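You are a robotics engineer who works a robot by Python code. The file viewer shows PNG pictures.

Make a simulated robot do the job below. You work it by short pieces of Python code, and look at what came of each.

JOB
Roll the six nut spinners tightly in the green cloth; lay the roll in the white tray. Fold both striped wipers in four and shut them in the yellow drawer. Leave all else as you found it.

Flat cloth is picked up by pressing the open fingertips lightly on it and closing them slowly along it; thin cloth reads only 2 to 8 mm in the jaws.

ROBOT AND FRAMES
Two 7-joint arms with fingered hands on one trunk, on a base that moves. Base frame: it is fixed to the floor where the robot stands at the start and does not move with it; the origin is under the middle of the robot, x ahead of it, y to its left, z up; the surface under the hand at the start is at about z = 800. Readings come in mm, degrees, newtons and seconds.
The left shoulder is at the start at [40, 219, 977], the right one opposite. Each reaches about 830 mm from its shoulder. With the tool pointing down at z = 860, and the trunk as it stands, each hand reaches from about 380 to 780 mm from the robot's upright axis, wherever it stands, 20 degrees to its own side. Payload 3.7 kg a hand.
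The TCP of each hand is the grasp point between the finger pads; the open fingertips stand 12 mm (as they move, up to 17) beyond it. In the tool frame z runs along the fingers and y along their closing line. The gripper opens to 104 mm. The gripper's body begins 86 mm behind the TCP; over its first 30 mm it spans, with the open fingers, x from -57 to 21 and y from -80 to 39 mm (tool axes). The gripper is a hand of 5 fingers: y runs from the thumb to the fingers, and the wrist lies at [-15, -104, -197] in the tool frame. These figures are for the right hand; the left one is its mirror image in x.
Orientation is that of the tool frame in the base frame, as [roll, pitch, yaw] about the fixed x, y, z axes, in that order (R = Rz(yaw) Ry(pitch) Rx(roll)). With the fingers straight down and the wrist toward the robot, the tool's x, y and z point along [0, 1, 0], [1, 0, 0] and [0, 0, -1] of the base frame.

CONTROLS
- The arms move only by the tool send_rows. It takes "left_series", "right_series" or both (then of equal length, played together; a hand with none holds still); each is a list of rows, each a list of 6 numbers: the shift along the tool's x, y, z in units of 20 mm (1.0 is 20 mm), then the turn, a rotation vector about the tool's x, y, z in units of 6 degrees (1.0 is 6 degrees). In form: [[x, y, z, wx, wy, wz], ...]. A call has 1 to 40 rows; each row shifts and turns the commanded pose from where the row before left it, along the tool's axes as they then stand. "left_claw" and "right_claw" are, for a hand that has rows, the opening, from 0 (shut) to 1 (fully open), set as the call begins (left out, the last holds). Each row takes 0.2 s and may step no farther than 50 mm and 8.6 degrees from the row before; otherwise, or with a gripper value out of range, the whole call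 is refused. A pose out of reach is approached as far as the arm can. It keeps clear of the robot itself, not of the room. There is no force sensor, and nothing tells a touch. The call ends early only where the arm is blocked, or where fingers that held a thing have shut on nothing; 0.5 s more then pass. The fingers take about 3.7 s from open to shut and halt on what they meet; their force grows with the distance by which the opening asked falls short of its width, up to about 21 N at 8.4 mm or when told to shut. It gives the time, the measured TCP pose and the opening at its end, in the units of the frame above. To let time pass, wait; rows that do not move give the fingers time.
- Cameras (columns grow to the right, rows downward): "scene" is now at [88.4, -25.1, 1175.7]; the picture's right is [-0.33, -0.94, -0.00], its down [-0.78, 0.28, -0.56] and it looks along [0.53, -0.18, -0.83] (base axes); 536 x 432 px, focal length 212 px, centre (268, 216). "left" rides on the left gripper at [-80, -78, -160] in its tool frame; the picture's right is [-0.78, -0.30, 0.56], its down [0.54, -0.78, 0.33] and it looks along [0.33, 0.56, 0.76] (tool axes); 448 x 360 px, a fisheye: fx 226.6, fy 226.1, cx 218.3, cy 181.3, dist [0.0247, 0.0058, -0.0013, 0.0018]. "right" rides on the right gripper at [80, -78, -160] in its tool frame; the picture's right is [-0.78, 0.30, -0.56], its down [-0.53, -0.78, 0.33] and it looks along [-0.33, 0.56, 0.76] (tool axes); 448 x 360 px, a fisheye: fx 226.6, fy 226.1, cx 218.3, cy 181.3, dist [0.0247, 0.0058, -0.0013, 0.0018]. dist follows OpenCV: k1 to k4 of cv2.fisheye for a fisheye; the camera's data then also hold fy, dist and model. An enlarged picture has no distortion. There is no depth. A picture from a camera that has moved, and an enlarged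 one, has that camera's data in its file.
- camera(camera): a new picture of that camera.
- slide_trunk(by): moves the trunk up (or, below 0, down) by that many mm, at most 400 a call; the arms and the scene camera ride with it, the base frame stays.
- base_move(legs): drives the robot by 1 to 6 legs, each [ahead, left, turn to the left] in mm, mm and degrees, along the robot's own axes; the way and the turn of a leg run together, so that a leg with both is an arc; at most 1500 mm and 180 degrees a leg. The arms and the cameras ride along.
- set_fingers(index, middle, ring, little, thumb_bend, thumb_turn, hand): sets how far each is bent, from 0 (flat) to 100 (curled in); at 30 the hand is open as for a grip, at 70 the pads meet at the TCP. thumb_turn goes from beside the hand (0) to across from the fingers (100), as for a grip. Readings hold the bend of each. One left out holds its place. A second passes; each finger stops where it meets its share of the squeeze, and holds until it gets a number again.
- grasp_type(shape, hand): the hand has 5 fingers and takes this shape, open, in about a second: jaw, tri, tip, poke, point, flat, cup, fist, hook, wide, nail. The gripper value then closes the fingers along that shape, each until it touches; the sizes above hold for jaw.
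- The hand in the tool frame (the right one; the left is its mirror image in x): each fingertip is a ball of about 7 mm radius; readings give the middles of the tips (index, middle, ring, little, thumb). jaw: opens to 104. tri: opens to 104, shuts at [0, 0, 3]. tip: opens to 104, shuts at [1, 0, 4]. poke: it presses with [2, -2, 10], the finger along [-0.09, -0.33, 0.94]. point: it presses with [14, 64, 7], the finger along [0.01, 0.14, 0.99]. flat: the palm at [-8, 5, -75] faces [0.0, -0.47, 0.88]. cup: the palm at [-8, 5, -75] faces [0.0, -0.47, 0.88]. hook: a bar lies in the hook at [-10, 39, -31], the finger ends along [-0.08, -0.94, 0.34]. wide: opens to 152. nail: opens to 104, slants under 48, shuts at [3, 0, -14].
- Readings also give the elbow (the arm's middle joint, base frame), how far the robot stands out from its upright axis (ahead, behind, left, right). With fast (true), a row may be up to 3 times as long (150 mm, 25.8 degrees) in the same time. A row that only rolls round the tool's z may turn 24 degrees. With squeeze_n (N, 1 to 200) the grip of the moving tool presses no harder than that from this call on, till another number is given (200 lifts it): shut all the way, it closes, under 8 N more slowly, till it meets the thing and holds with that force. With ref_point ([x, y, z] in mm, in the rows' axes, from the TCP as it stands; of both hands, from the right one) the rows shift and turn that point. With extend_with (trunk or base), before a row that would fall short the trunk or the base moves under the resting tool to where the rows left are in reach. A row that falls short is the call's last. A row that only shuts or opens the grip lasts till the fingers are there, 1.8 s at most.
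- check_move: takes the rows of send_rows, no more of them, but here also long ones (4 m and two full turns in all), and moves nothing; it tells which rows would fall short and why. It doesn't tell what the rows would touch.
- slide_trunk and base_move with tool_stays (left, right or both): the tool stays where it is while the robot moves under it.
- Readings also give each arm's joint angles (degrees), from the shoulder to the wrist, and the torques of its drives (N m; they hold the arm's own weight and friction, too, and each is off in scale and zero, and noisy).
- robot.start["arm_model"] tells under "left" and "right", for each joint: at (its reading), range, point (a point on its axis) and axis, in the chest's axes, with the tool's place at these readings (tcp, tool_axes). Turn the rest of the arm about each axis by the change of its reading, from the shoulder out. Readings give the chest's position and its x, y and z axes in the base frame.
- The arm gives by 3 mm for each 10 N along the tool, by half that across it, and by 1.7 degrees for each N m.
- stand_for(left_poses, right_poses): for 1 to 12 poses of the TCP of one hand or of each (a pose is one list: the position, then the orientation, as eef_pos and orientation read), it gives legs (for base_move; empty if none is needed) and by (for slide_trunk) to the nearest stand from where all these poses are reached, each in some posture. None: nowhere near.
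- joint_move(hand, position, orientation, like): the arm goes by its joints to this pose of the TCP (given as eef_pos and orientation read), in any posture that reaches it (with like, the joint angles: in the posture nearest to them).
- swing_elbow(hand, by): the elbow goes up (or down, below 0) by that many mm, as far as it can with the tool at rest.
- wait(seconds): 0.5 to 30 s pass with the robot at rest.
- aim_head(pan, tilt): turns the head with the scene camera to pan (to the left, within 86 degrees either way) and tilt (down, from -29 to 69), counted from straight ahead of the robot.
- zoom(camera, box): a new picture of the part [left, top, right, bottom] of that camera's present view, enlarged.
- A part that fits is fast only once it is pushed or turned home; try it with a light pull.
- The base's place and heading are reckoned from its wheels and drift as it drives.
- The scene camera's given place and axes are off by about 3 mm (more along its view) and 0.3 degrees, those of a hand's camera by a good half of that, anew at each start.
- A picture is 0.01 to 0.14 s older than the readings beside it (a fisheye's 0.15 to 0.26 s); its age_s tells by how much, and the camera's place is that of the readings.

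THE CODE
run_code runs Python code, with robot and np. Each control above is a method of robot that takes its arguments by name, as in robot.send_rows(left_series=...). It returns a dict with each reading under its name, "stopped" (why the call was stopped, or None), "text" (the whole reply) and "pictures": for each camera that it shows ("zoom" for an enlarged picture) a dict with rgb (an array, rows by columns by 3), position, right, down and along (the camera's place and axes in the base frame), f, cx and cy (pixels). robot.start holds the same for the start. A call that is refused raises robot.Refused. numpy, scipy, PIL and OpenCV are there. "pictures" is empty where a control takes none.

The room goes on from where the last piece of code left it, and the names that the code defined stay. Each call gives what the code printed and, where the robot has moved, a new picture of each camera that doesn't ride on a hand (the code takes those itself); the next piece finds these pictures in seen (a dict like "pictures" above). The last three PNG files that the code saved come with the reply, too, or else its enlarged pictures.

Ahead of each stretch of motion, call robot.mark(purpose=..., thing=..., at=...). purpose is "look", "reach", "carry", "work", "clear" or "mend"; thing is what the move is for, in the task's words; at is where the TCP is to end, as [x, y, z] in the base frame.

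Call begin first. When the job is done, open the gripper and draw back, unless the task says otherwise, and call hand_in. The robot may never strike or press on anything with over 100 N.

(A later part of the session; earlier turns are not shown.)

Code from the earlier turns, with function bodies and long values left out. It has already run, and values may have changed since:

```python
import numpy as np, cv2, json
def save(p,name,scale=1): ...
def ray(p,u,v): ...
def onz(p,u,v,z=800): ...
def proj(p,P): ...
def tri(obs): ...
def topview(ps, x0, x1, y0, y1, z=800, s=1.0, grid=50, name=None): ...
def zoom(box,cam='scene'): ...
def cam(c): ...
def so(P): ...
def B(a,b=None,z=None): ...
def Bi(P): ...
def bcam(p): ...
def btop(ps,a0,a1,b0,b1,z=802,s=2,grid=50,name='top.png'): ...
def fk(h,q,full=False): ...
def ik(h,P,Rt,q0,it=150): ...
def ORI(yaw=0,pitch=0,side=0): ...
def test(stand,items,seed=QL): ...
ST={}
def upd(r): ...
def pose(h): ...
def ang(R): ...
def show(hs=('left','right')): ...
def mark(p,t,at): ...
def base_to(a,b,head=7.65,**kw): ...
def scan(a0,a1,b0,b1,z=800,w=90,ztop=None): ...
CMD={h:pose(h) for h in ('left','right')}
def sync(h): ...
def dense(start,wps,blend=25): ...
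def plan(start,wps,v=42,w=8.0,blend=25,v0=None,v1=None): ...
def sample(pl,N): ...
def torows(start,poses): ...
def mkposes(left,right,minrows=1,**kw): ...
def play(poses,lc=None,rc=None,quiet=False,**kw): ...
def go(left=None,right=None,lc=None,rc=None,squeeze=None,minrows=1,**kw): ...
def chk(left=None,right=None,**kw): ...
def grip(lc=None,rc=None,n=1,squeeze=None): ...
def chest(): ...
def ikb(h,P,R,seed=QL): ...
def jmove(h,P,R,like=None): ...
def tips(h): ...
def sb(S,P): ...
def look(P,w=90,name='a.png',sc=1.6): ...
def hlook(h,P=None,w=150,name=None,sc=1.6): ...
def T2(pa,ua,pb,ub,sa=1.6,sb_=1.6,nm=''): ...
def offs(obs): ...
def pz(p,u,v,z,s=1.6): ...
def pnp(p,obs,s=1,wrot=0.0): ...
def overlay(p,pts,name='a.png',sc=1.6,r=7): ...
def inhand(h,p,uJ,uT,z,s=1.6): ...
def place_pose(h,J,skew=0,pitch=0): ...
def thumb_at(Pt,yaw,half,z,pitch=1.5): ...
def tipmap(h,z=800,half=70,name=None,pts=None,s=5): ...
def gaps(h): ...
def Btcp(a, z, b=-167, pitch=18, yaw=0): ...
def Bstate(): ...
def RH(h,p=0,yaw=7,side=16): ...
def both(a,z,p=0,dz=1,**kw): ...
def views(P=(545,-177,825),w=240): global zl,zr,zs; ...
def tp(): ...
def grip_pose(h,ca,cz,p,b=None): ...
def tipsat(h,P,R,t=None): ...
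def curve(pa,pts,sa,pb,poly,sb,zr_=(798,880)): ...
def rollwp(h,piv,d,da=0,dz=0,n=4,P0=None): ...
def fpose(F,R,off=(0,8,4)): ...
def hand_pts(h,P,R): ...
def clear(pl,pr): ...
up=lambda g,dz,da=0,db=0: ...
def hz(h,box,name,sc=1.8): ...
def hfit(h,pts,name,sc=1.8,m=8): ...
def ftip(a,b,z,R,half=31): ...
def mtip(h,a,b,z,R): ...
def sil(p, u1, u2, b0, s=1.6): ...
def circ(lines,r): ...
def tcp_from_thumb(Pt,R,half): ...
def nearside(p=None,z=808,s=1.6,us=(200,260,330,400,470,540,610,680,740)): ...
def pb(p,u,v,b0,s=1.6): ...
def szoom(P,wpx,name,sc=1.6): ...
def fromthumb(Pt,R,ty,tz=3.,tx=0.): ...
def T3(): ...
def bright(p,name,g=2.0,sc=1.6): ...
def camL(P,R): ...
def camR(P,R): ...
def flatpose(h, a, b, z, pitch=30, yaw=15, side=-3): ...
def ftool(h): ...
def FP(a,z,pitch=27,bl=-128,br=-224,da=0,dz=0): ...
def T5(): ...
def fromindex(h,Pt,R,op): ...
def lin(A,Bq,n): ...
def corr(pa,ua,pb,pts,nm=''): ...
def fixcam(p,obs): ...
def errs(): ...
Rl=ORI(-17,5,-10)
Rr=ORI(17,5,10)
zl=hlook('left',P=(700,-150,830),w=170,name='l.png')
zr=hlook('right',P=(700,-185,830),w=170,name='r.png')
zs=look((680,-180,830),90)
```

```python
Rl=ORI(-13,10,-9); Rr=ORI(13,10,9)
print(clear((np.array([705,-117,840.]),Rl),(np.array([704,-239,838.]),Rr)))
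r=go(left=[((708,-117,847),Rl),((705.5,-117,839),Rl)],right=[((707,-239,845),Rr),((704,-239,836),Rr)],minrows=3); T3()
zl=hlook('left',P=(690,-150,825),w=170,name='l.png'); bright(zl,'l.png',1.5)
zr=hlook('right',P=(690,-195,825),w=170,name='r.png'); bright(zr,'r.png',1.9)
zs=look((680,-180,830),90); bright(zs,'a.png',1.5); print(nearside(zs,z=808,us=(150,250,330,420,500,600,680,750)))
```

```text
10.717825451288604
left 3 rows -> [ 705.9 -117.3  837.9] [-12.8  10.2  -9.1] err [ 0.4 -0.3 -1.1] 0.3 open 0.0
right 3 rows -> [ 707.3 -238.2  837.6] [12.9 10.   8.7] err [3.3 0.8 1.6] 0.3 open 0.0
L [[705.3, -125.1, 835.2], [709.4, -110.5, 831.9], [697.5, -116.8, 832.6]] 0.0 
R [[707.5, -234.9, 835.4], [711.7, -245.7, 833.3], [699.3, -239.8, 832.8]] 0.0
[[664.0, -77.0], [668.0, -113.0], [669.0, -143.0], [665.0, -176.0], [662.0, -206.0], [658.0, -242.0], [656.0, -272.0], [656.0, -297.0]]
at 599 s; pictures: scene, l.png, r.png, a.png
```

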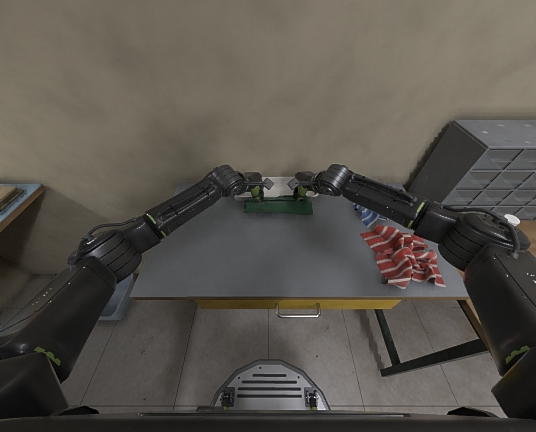

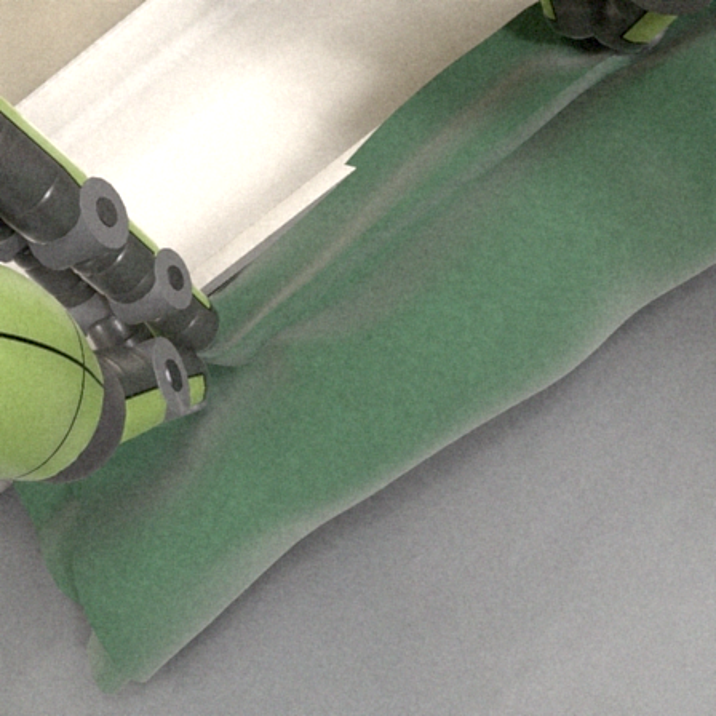

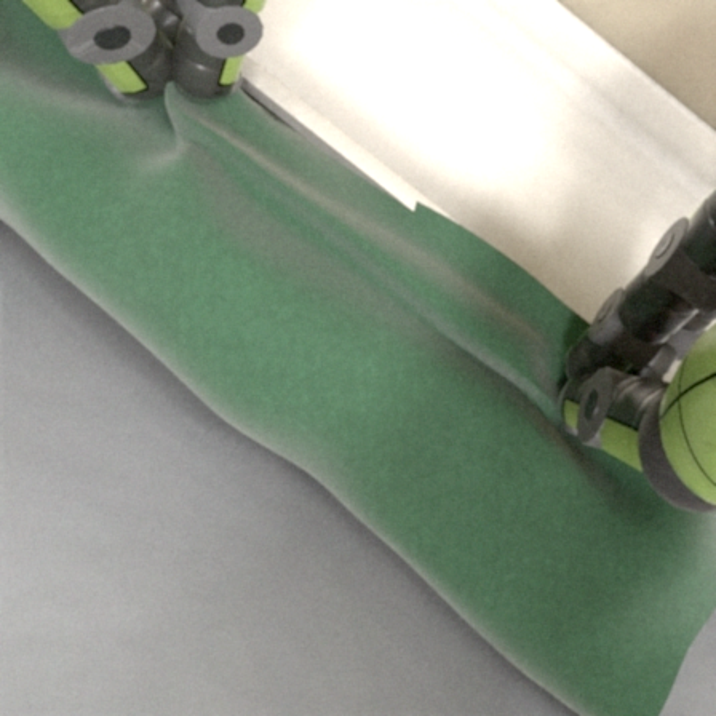

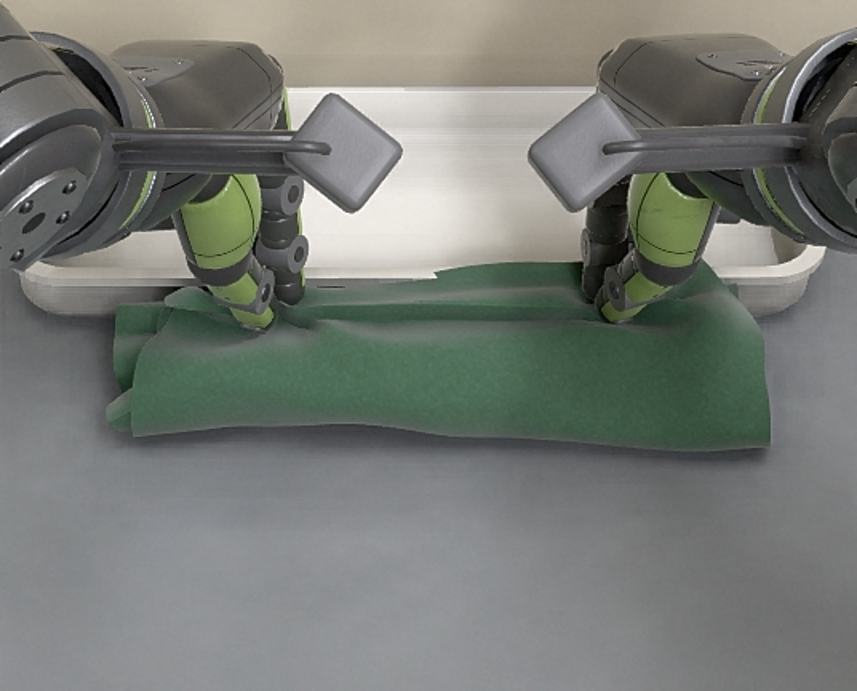

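```python
mark('work','green cloth: roll it toward me',(690,-117,837))
r=go(left=[((705,-117,836.5),Rl)],right=[((705,-239,838),Rr)],minrows=2); print(errs())
r=go(left=[((691,-117,836.5),Rl)],minrows=4); print(errs()); T3()
zl=hlook('left',P=(685,-150,825),w=170,name='l.png'); bright(zl,'l.png',1.5)
zr=hlook('right',P=(685,-195,825),w=170,name='r.png'); bright(zr,'r.png',1.9)
zs=look((680,-180,830),90); bright(zs,'a.png',1.5); print(nearside(zs,z=808,us=(150,250,330,420,500,600,680,750)))
```

```text
left 2 rows -> [ 705.3 -116.9  835.1] [-12.8  10.1  -9.1] err [ 0.3  0.1 -1.4] 0.2 open 0.0
right 2 rows -> [ 708.3 -238.5  838.6] [13.   9.8  8.6] err [3.3 0.5 0.6] 0.4 open 0.0
[[0.3, 0.1, -1.4], [3.3, 0.5, 0.6]]
left 4 rows -> [ 691.1 -117.2  835. ] [-12.8  10.1  -9.1] err [ 0.1 -0.2 -1.5] 0.2 open 0.0
[[0.1, -0.2, -1.5], [3.3, 0.9, 1.1]]
L [[690.6, -125.1, 832.3], [694.7, -110.5, 829.0], [682.7, -116.8, 829.7]] 0.0 
R [[708.5, -234.8, 836.9], [712.7, -245.6, 834.8], [700.3, -239.8, 834.3]] 0.0
[[652.0, -77.0], [653.0, -114.0], [651.0, -143.0], [650.0, -176.0], [653.0, -205.0], [656.0, -242.0], [656.0, -271.0], [656.0, -297.0]]
at 601 s; pictures: scene, l.png, r.png, a.png
```

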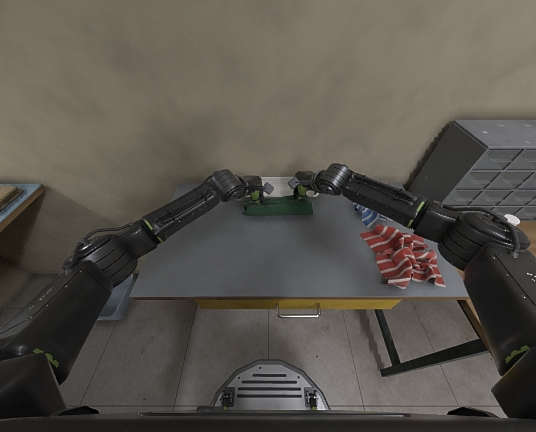

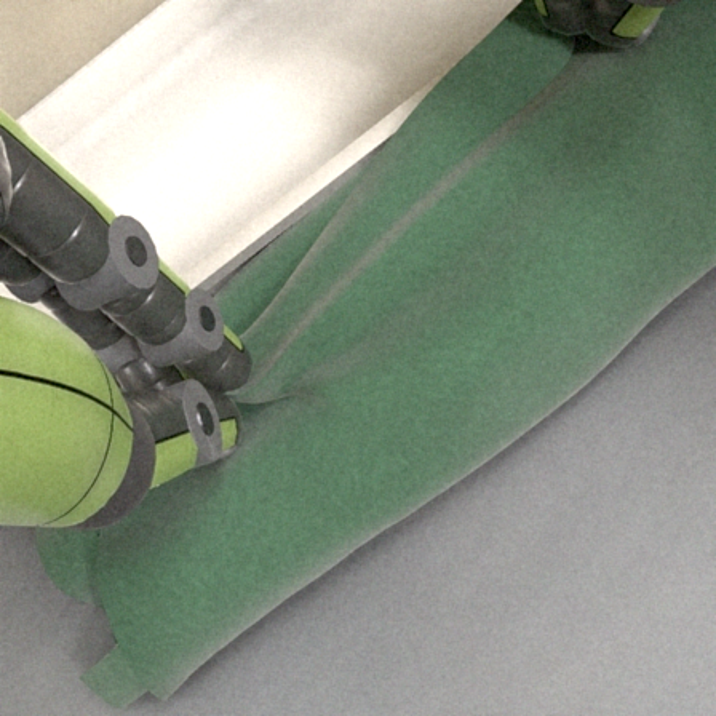

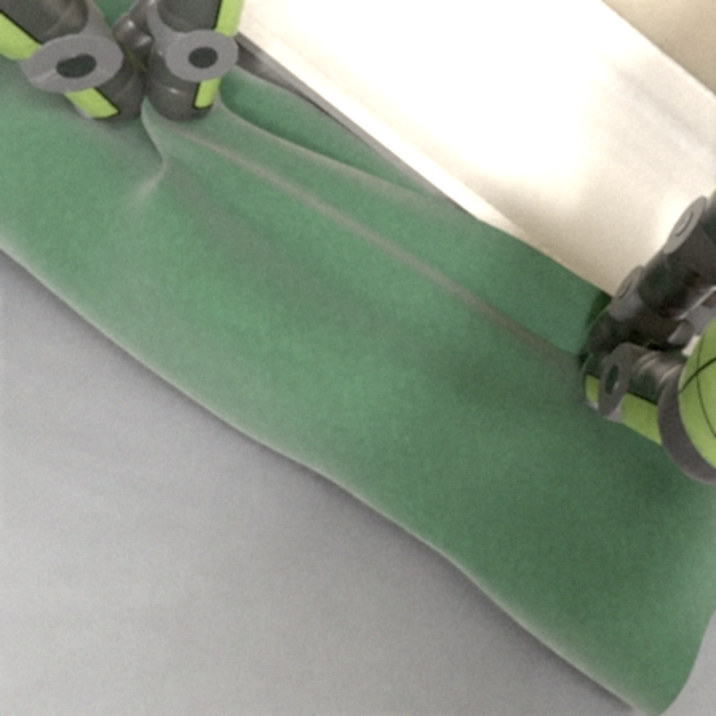

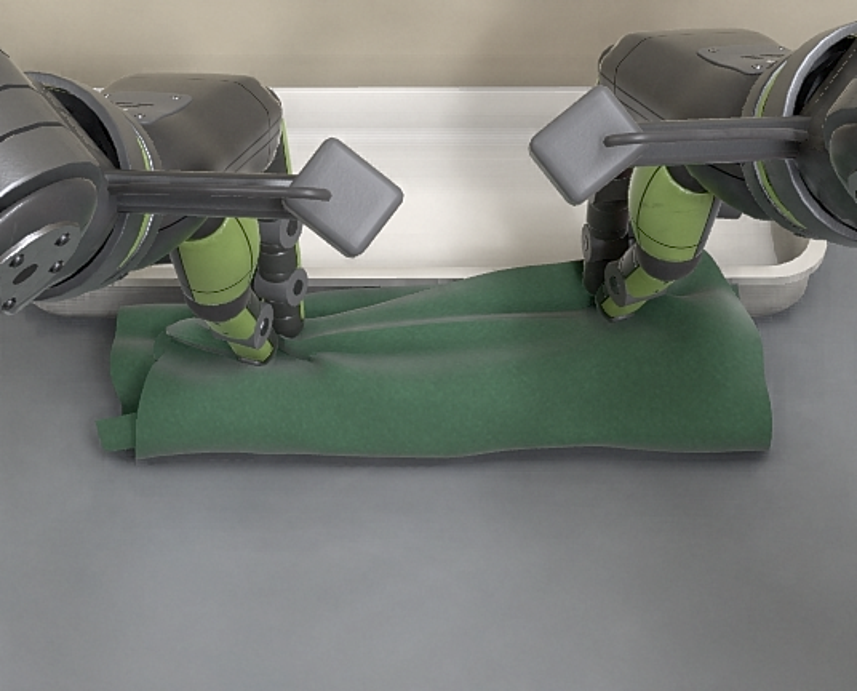

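```python
mark('mend','green cloth: take the near edge shorter',(596,-236,818))
Rl=ORI(-20,3,-9); Rr=ORI(20,3,4)
print(clear((np.array([612,-118,838.]),Rl),(np.array([594,-236,812.]),Rr)),clear((np.array([650,-118,858.]),ORI(-17,5,-10)),(np.array([650,-238,860.]),ORI(17,5,8))))
r=go(left=[((680,-117,850),ORI(-15,8,-10)),((650,-118,858),ORI(-17,5,-10)),((622,-118,848),Rl),((611,-118,834),Rl)],right=[((690,-239,855),ORI(15,8,9)),((650,-238,862),ORI(17,5,8)),((612,-237,845),Rr),((596,-236,818),Rr)],minrows=10); print(gaps('left'),gaps('right'))
r=go(right=[((595,-236,819),Rr)],rc=42,minrows=7); T3()
zl=hlook('left',P=(615,-215,815),w=140,name='l.png'); bright(zl,'l.png',1.5)
zr=hlook('right',P=(605,-225,812),w=140,name='r.png'); bright(zr,'r.png',1.9)
zs=look((640,-180,820),90); bright(zs,'a.png',1.5)
```

```text
19.152761675373824 16.90694052629827
left 10 rows -> [ 610.8 -119.1  831.6] [-20.1   3.   -9.2] err [-0.2 -1.1 -2.4] 0.2 open 0.0
right 10 rows -> [ 598.9 -235.4  819.4] [19.8  2.8  4. ] err [2.9 0.6 1.4] 0.3 open 0.0
(array([11.7, 13.9]), [[-7.2, 0.7, 4.1], [8.2, 1.5, 4.1], [-0.8, -9.1, 3.9]]) (array([ 9.9, 13.7]), [[2.8, 0.5, 2.8], [-8.9, 1.8, 3.4], [-0.3, -8.9, 3.3]])
right 7 rows -> [ 598.  -234.9  820. ] [19.8  2.7  3.9] err [3.  1.1 1. ] 0.4 open 41.7
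L [[609.2, -126.5, 829.1], [615.3, -112.5, 826.7], [602.3, -117.2, 827.8]] 0.0 
R [[621.3, -215.8, 817.6], [627.6, -234.1, 816.7], [570.4, -244.4, 815.5]] 41.7
at 606 s; pictures: scene, l.png, r.png, a.png
```

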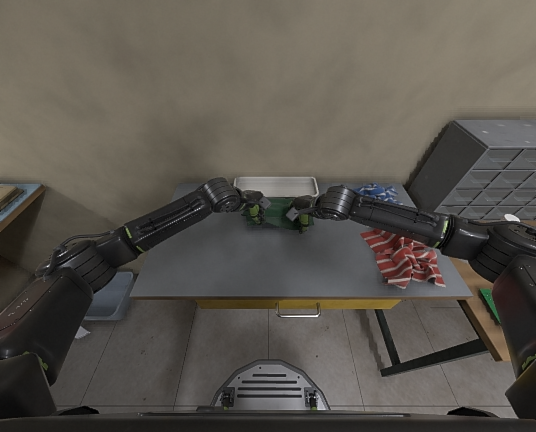

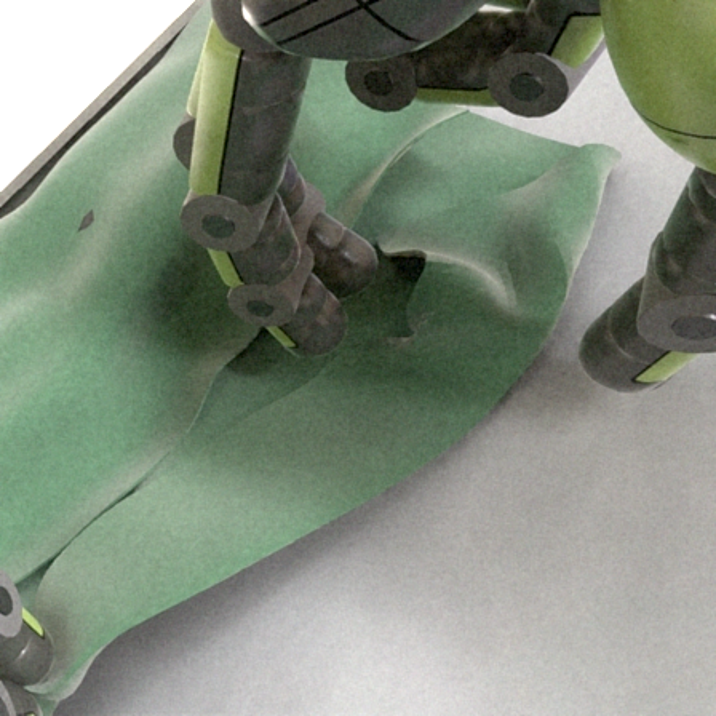

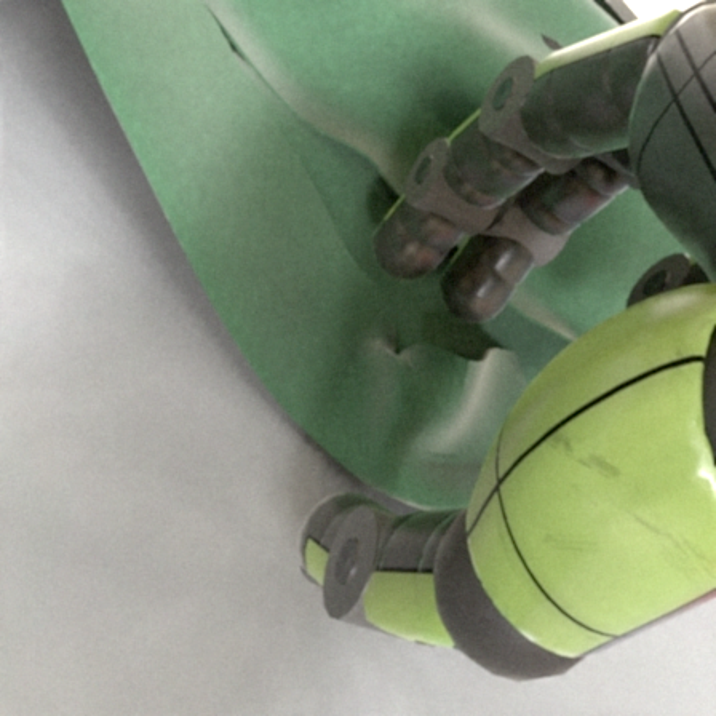

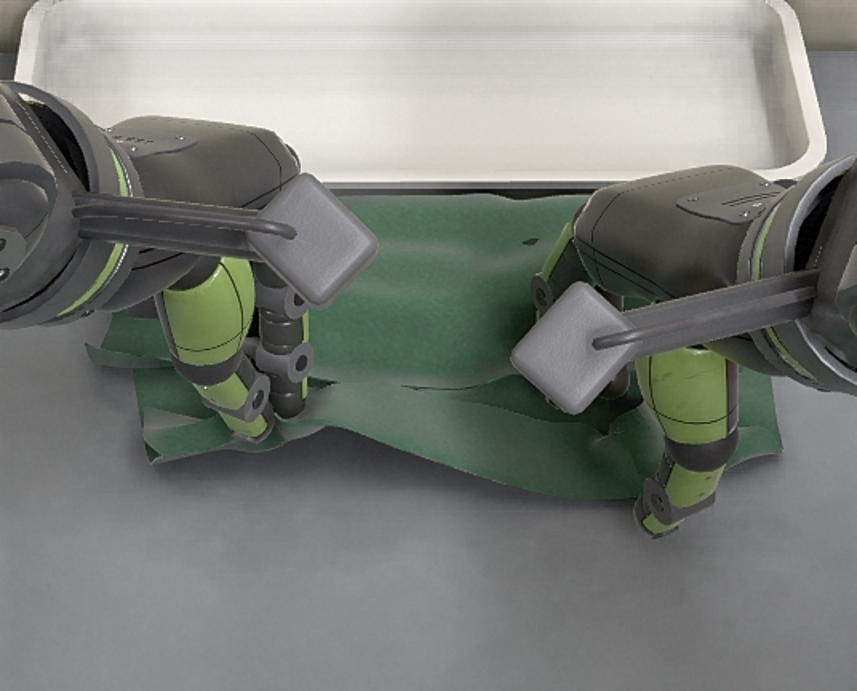

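```python
Pr=np.array([591,-236,810.3])
r=go(right=[(Pr,Rr)],minrows=2); T3()
dr=Rr[:,1]*22; dr[2]=0
r=go(right=[(Pr+dr,Rr)],rc=0,squeeze=20,minrows=9); print(gaps('right')); T3()
r=go(left=[((614,-118,838),Rl)],right=[((620,-234,832),ORI(18,3,8))],minrows=4); print(gaps('left'),gaps('right')); T3()
zl=hlook('left',P=(625,-195,820),w=160,name='l.png'); bright(zl,'l.png',1.5)
zr=hlook('right',P=(620,-200,822),w=160,name='r.png'); bright(zr,'r.png',1.9)
zs=look((640,-180,820),90); bright(zs,'a.png',1.5)
```

```text
right 2 rows -> [ 594.3 -234.2  812.6] [19.8  2.8  3.9] err [3.3 1.8 2.3] 0.3 open 41.7
L [[609.1, -126.6, 829.2], [615.2, -112.6, 826.8], [602.2, -117.3, 827.9]] 0.0 
R [[617.7, -215.1, 810.3], [624.0, -233.4, 809.3], [566.8, -243.7, 808.1]] 41.7
right 9 rows -> [ 614.3 -227.   812.6] [19.8  2.7  4. ] err [2.7 1.5 2.3] 0.4 open 0.0
(array([11.1, 13.3]), [[8.1, -1.1, 3.4], [-9.4, 1.8, 4.6], [-0.4, -8.0, 5.2]])
L [[609.2, -126.4, 829.2], [615.2, -112.4, 826.8], [602.2, -117.1, 827.9]] 0.0 
R [[610.6, -219.5, 809.7], [619.3, -234.8, 807.4], [607.1, -229.7, 807.0]] 0.0
left 4 rows -> [ 614.5 -119.2  836.1] [-20.1   3.   -9.2] err [ 0.5 -1.2 -1.9] 0.2 open 0.0
right 4 rows -> [ 622.9 -233.2  833. ] [17.9  2.8  7.6] err [2.9 0.8 1. ] 0.5 open 0.0
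(array([11.7, 13.9]), [[-7.2, 0.7, 4.1], [8.2, 1.5, 4.1], [-0.8, -9.1, 3.9]]) (array([ 8.9, 10.1]), [[7.9, 0.2, 3.5], [-8.6, 1.1, 5.2], [0.0, -3.8, 3.0]])
L [[612.6, -126.7, 833.2], [618.7, -112.8, 830.8], [605.7, -117.4, 831.9]] 0.0 
R [[620.7, -225.2, 830.6], [626.6, -240.2, 826.8], [619.3, -233.9, 829.8]] 0.0
at 611 s; pictures: scene, l.png, r.png, a.png
```

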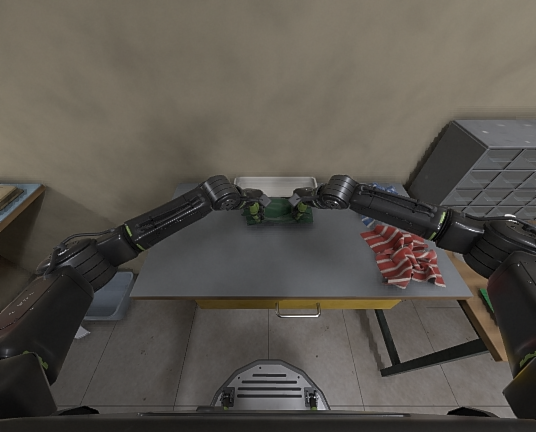

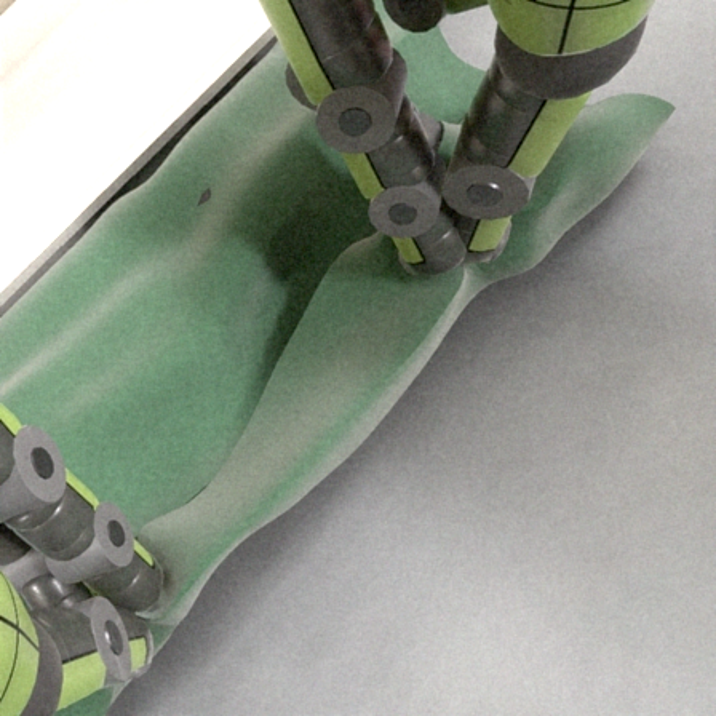

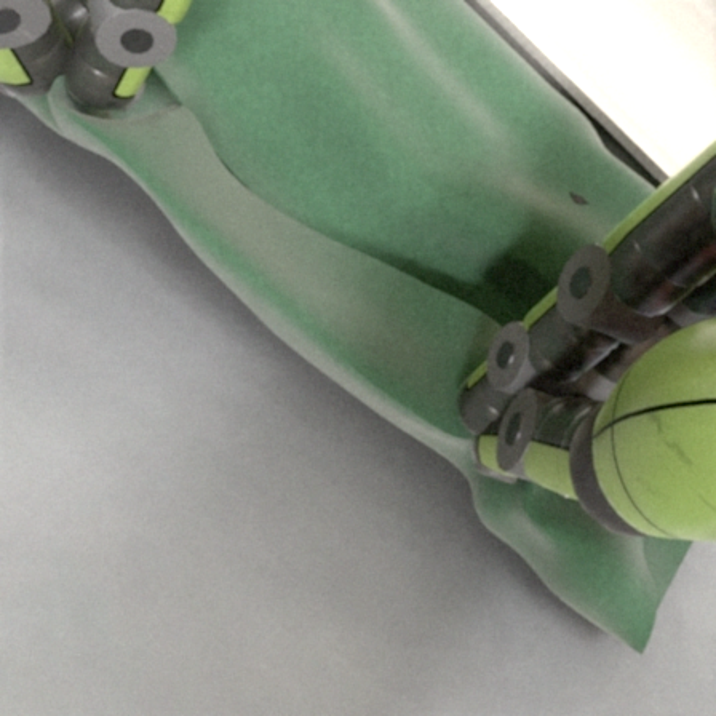

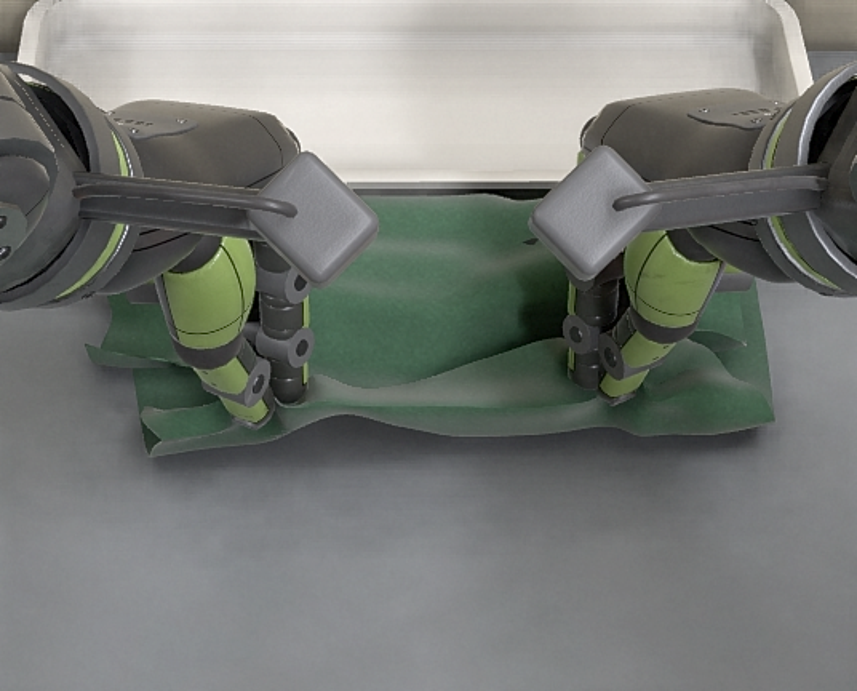

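```python
Rl=ORI(-15,3,-10); Rr=ORI(15,3,10)
print(clear((np.array([705,-117,860.]),Rl),(np.array([704,-238,855.]),Rr)))
mark('work','green cloth: wrap it tightly over the nut spinners',(712,-117,856))
r=go(left=[((632,-118,853),Rl),((660,-118,862),Rl),((690,-117,862),Rl),((712,-117,856),Rl)],right=[((636,-236,845),Rr),((662,-238,854),Rr),((690,-238,854),Rr),((710,-238,849),Rr)],minrows=12); print(gaps('left'),gaps('right')); T3()
zl=hlook('left',P=(690,-170,830),w=180,name='l.png'); bright(zl,'l.png',1.5)
zr=hlook('right',P=(690,-195,830),w=180,name='r.png'); bright(zr,'r.png',1.9)
zs=look((680,-180,830),90); bright(zs,'a.png',1.5); print(nearside(zs,z=808,us=(150,250,330,420,500,600,680,750)))
```

```text
13.63179986969989
left 12 rows -> [ 712.1 -117.4  854.7] [-14.8   3.3  -9.9] err [ 0.1 -0.4 -1.3] 0.4 open 0.0
right 12 rows -> [ 712.9 -237.   849.8] [14.9  2.7  9.6] err [2.9 1.  0.8] 0.5 open 0.0
(array([11.7, 14.1]), [[-7.2, 0.7, 4.1], [9.1, 0.9, 5.1], [-0.8, -9.1, 3.9]]) (array([ 8.9, 10.1]), [[7.9, 0.2, 3.5], [-8.6, 1.1, 5.2], [0.0, -3.8, 3.0]])
L [[711.0, -125.2, 851.9], [715.4, -109.9, 848.2], [703.2, -116.6, 850.5]] 0.0 
R [[711.0, -228.8, 847.7], [716.2, -244.0, 843.3], [709.2, -237.5, 846.7]] 0.0
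[[666.0, -77.0], [670.0, -113.0], [666.0, -143.0], [663.0, -176.0], [662.0, -206.0], [659.0, -242.0], [655.0, -272.0], [656.0, -297.0]]
at 616 s; pictures: scene, l.png, r.png, a.png
```

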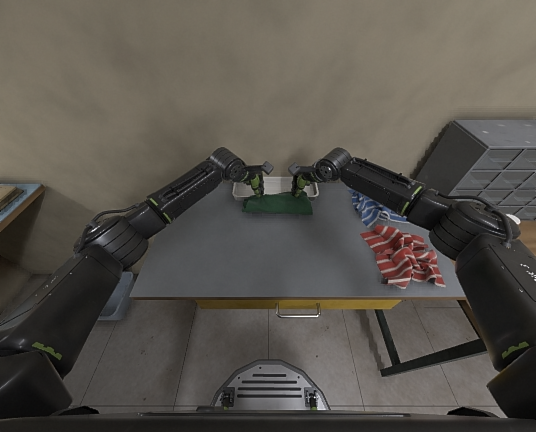

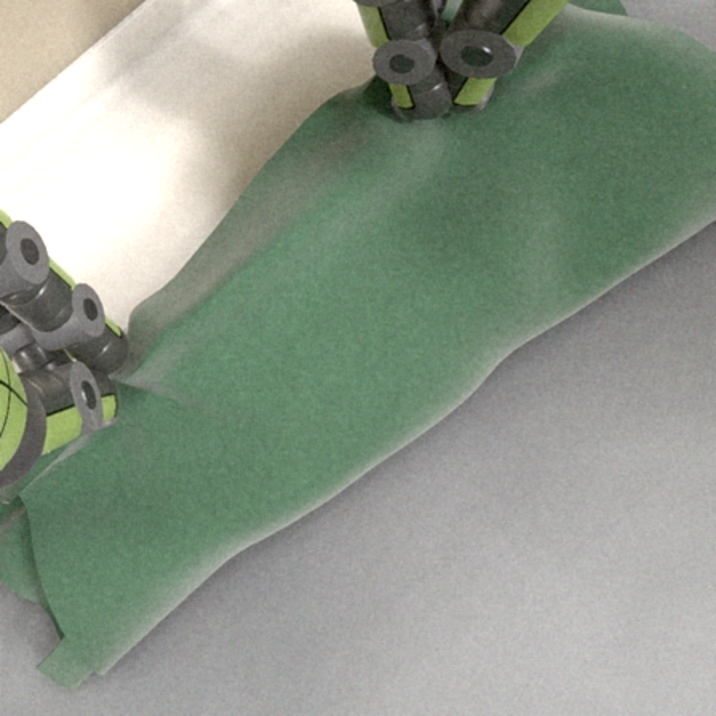

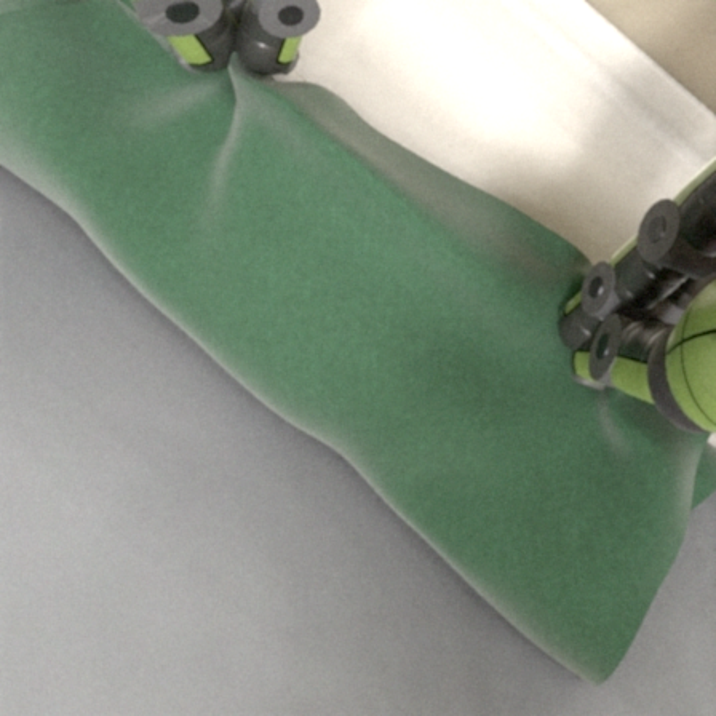

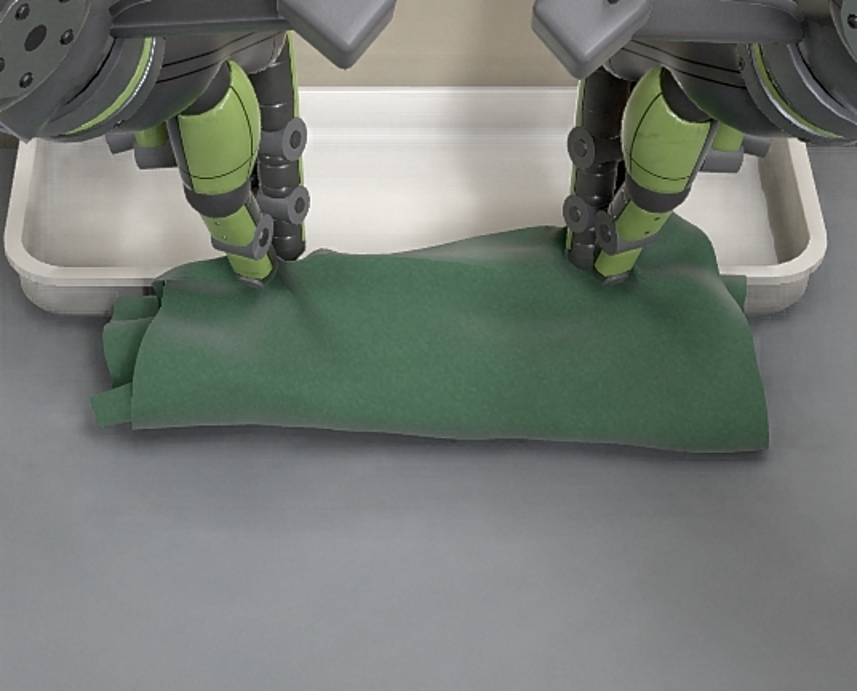

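```python
r=go(right=[((724,-238,852),Rr)],minrows=3); print(gaps('left'),gaps('right')); T3()
zl=hlook('left',P=(705,-225,835),w=120,name='l.png'); bright(zl,'l.png',1.5)
zr=hlook('right',P=(700,-215,830),w=160,name='r.png'); bright(zr,'r.png',1.9)
zs=look((680,-180,830),90); bright(zs,'a.png',1.5); print(nearside(zs,z=808,us=(150,250,330,420,500,600,680,750)))
```

```text
right 3 rows -> [ 727.2 -237.2  852.7] [14.9  2.7  9.6] err [3.2 0.8 0.7] 0.5 open 0.0
(array([11.7, 14.1]), [[-7.2, 0.7, 4.1], [9.1, 0.9, 5.1], [-0.8, -9.1, 3.9]]) (array([ 8.9, 10.1]), [[7.9, 0.2, 3.5], [-8.6, 1.1, 5.2], [0.0, -3.8, 3.0]])
L [[711.1, -125.6, 851.5], [715.6, -110.4, 847.8], [703.3, -117.0, 850.1]] 0.0 
R [[725.3, -229.0, 850.6], [730.5, -244.2, 846.2], [723.5, -237.7, 849.6]] 0.0
[[665.0, -77.0], [666.0, -113.0], [666.0, -143.0], [665.0, -176.0], [666.0, -206.0], [669.0, -243.0], [661.0, -272.0], [663.0, -298.0]]
at 619 s; pictures: scene, l.png, r.png, a.png
```

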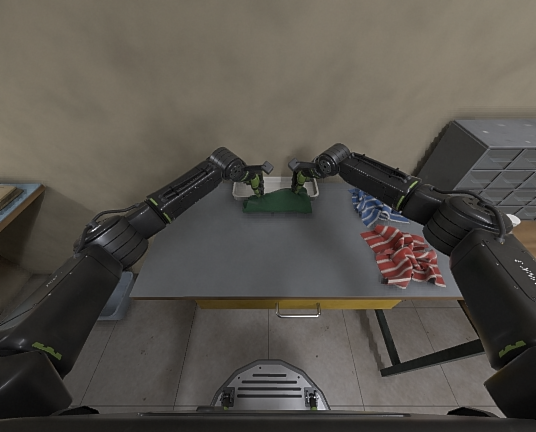

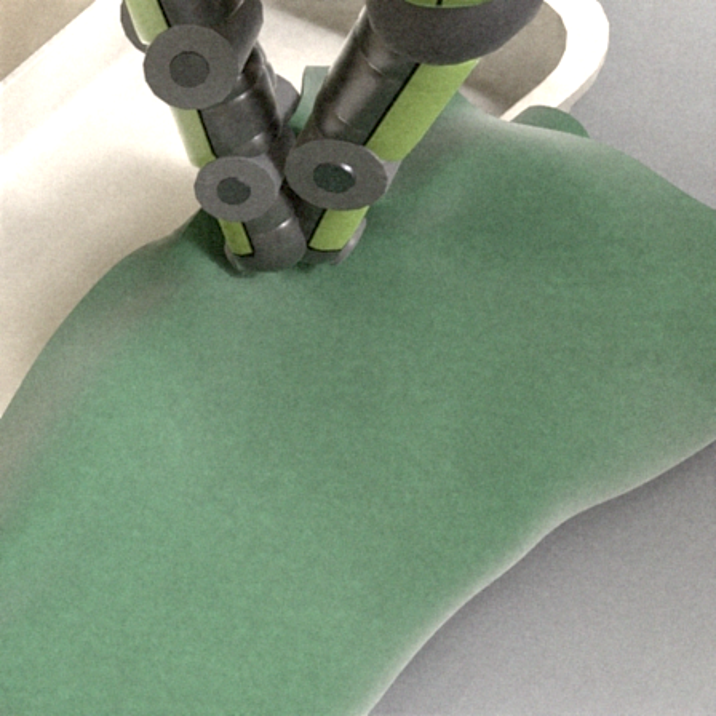

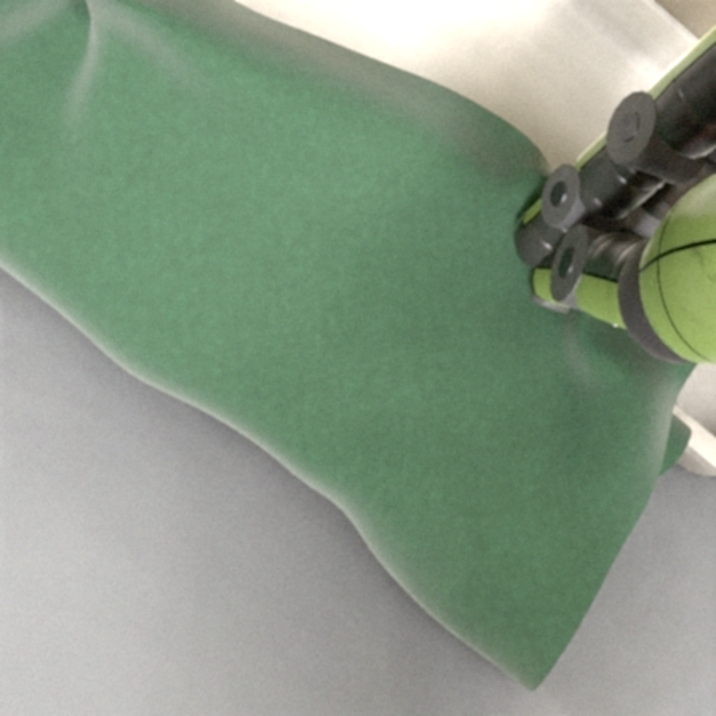

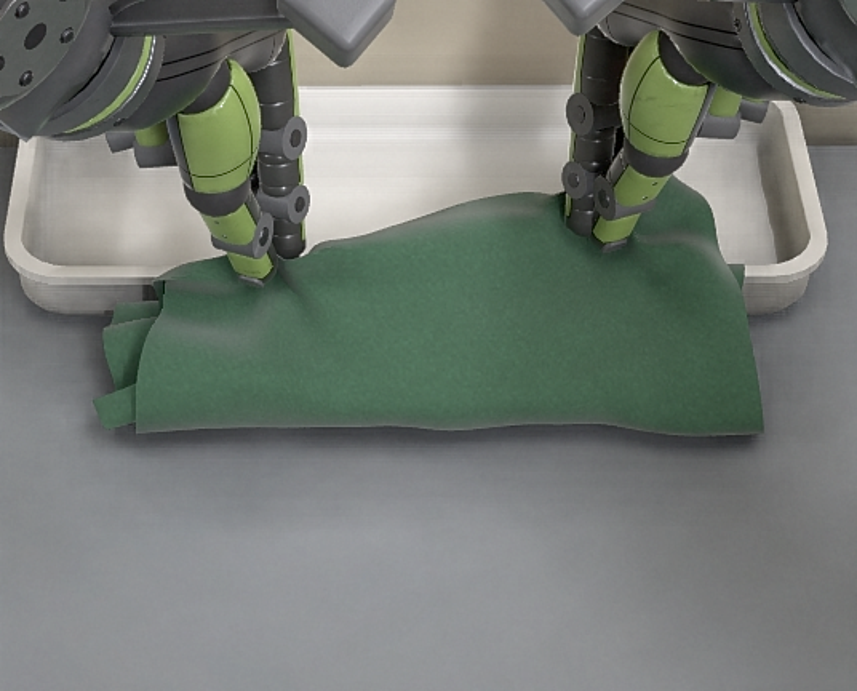

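```python
Rl=ORI(-13,10,-9); Rr=ORI(17,3,4)
Pl=np.array([706,-117,835.]); Pr=np.array([726,-238,846.])
print(clear((Pl,Rl),(Pr,Rr)), clear((np.array([710,-117,848.]),ORI(-14,6,-10)),(np.array([725,-238,849.]),ORI(16,3,7))))
```

```text
10.024956858612185 10.237393261289967
at 619 s; pictures: none, as the robot has not moved
```

```python
mark('work','green cloth: press the wrap shut',Pl)
r=go(left=[((710,-117,848),ORI(-14,6,-10)),((706.5,-117,842),Rl),(Pl,Rl)],right=[((725,-238,849),ORI(16,3,7)),(Pr,Rr)],minrows=5); print(gaps('left'),gaps('right')); T3()
zl=hlook('left',P=(700,-185,830),w=180,name='l.png'); bright(zl,'l.png',1.5)
zr=hlook('right',P=(700,-185,830),w=190,name='r.png'); bright(zr,'r.png',1.9)
zs=look((680,-180,830),90); bright(zs,'a.png',1.5); print(nearside(zs,z=808,us=(150,250,330,420,500,600,680,750))); print(ST['right_bend'],ST['left_bend'])
```

```text
left 5 rows -> [ 706.  -117.4  833.8] [-13.   10.1  -9.2] err [-0.  -0.4 -1.2] 0.3 open 0.0
right 5 rows -> [ 728.4 -237.5  847.1] [16.9  2.9  3.8] err [2.4 0.5 1.1] 0.3 open 0.0
(array([11.7, 14.1]), [[-7.2, 0.7, 4.1], [9.1, 0.9, 5.1], [-0.8, -9.1, 3.9]]) (array([ 8.9, 10.1]), [[7.9, 0.2, 3.5], [-8.6, 1.1, 5.2], [0.0, -3.8, 3.0]])
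L [[705.4, -125.3, 831.1], [709.8, -109.9, 827.6], [697.5, -116.9, 828.5]] 0.0 
R [[726.4, -229.6, 844.1], [732.1, -245.0, 841.4], [724.8, -238.3, 843.9]] 0.0
[[663.0, -76.0], [665.0, -113.0], [666.0, -143.0], [666.0, -176.0], [667.0, -206.0], [670.0, -243.0], [663.0, -272.0], [664.0, -298.0]]
[71.0, 71.0, 100.0, 100.0, 70.0, 100.0] [71.0, 71.0, 100.0, 100.0, 70.0, 100.0]
at 621 s; pictures: scene, l.png, r.png, a.png
```

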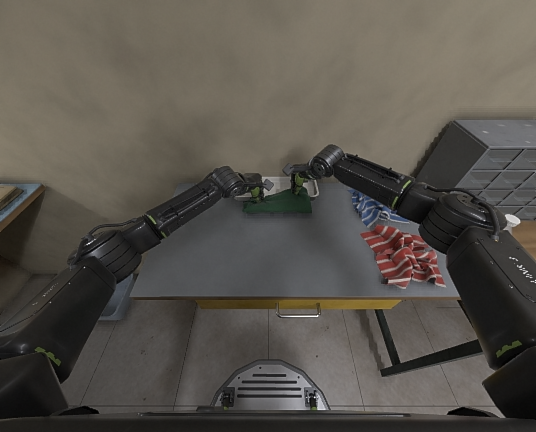

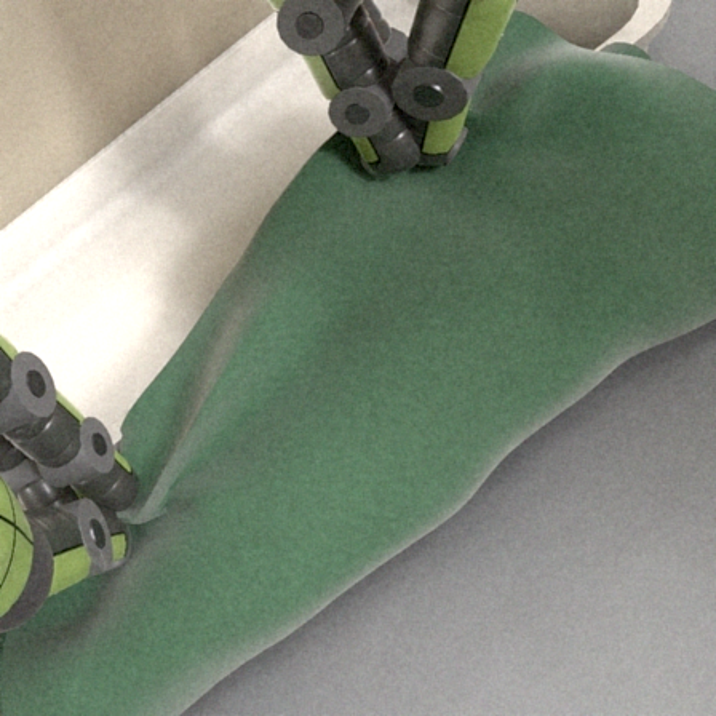

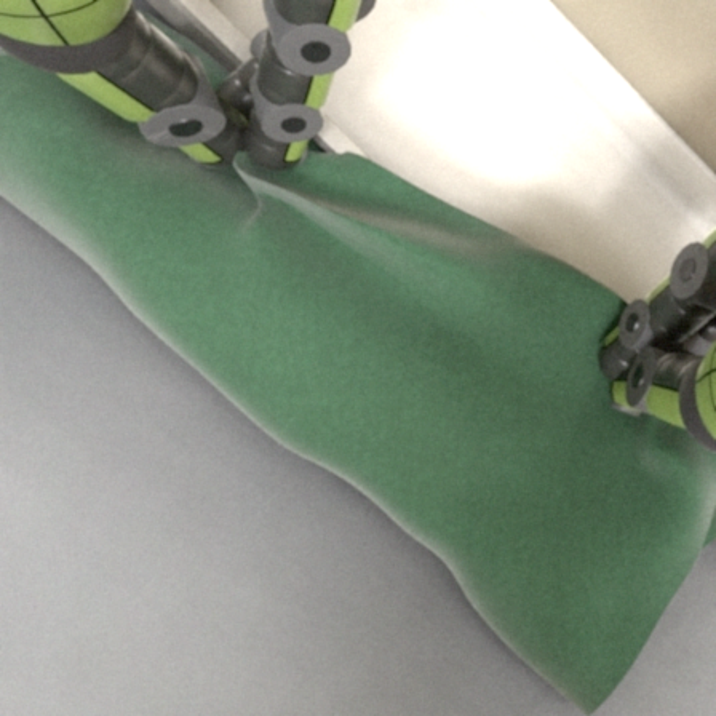

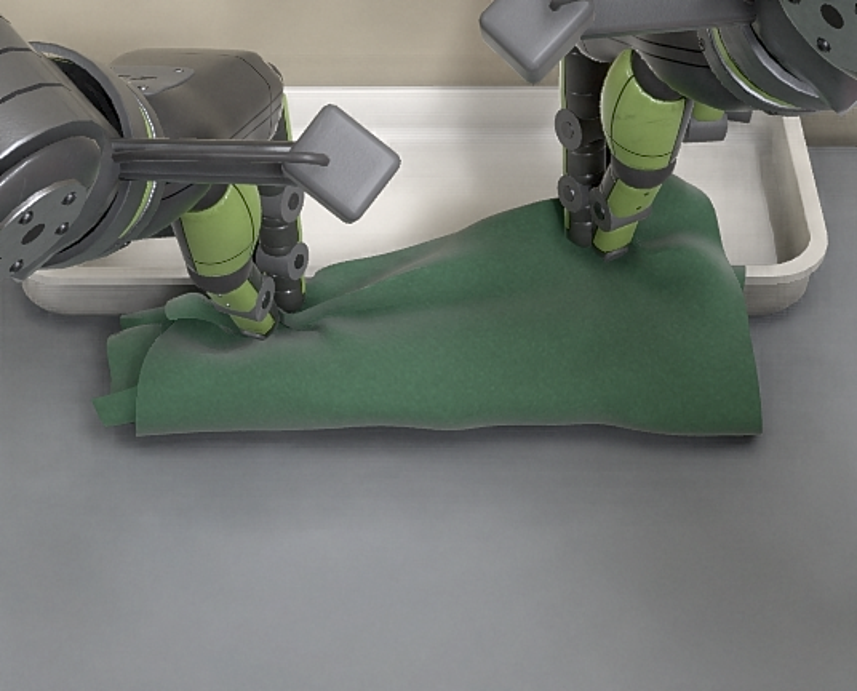

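```python
Rr=ORI(12,3,2)
r=go(left=[((706.5,-117,832),Rl)],right=[((720,-239,843),Rr)],minrows=3); print(errs()); T3()
print(clear(CMD['left'],CMD['right']))
zl=hlook('left',P=(700,-185,830),w=180,name='l.png'); bright(zl,'l.png',1.5)
zr=hlook('right',P=(700,-185,830),w=190,name='r.png'); bright(zr,'r.png',1.9)
zs=look((680,-180,830),90); bright(zs,'a.png',1.5); print(nearside(zs,z=808,us=(150,250,330,420,500,600,680,750)))
```

```text
left 3 rows -> [ 706.8 -117.6  832.3] [-13.   10.2  -9.1] err [ 0.3 -0.6  0.3] 0.2 open 0.0
right 3 rows -> [ 722.5 -238.2  844.6] [12.   2.7  2. ] err [2.5 0.8 1.6] 0.3 open 0.0
[[0.3, -0.6, 0.3], [2.5, 0.8, 1.6]]
L [[706.3, -125.5, 829.6], [710.7, -110.1, 826.1], [698.4, -117.1, 827.0]] 0.0 
R [[721.2, -230.3, 841.4], [725.6, -246.2, 839.2], [718.9, -238.9, 841.4]] 0.0
-3.26784559023897
[[665.0, -76.0], [666.0, -113.0], [665.0, -143.0], [666.0, -176.0], [666.0, -206.0], [668.0, -243.0], [658.0, -272.0], [658.0, -297.0]]
at 622 s; pictures: scene, l.png, r.png, a.png
```

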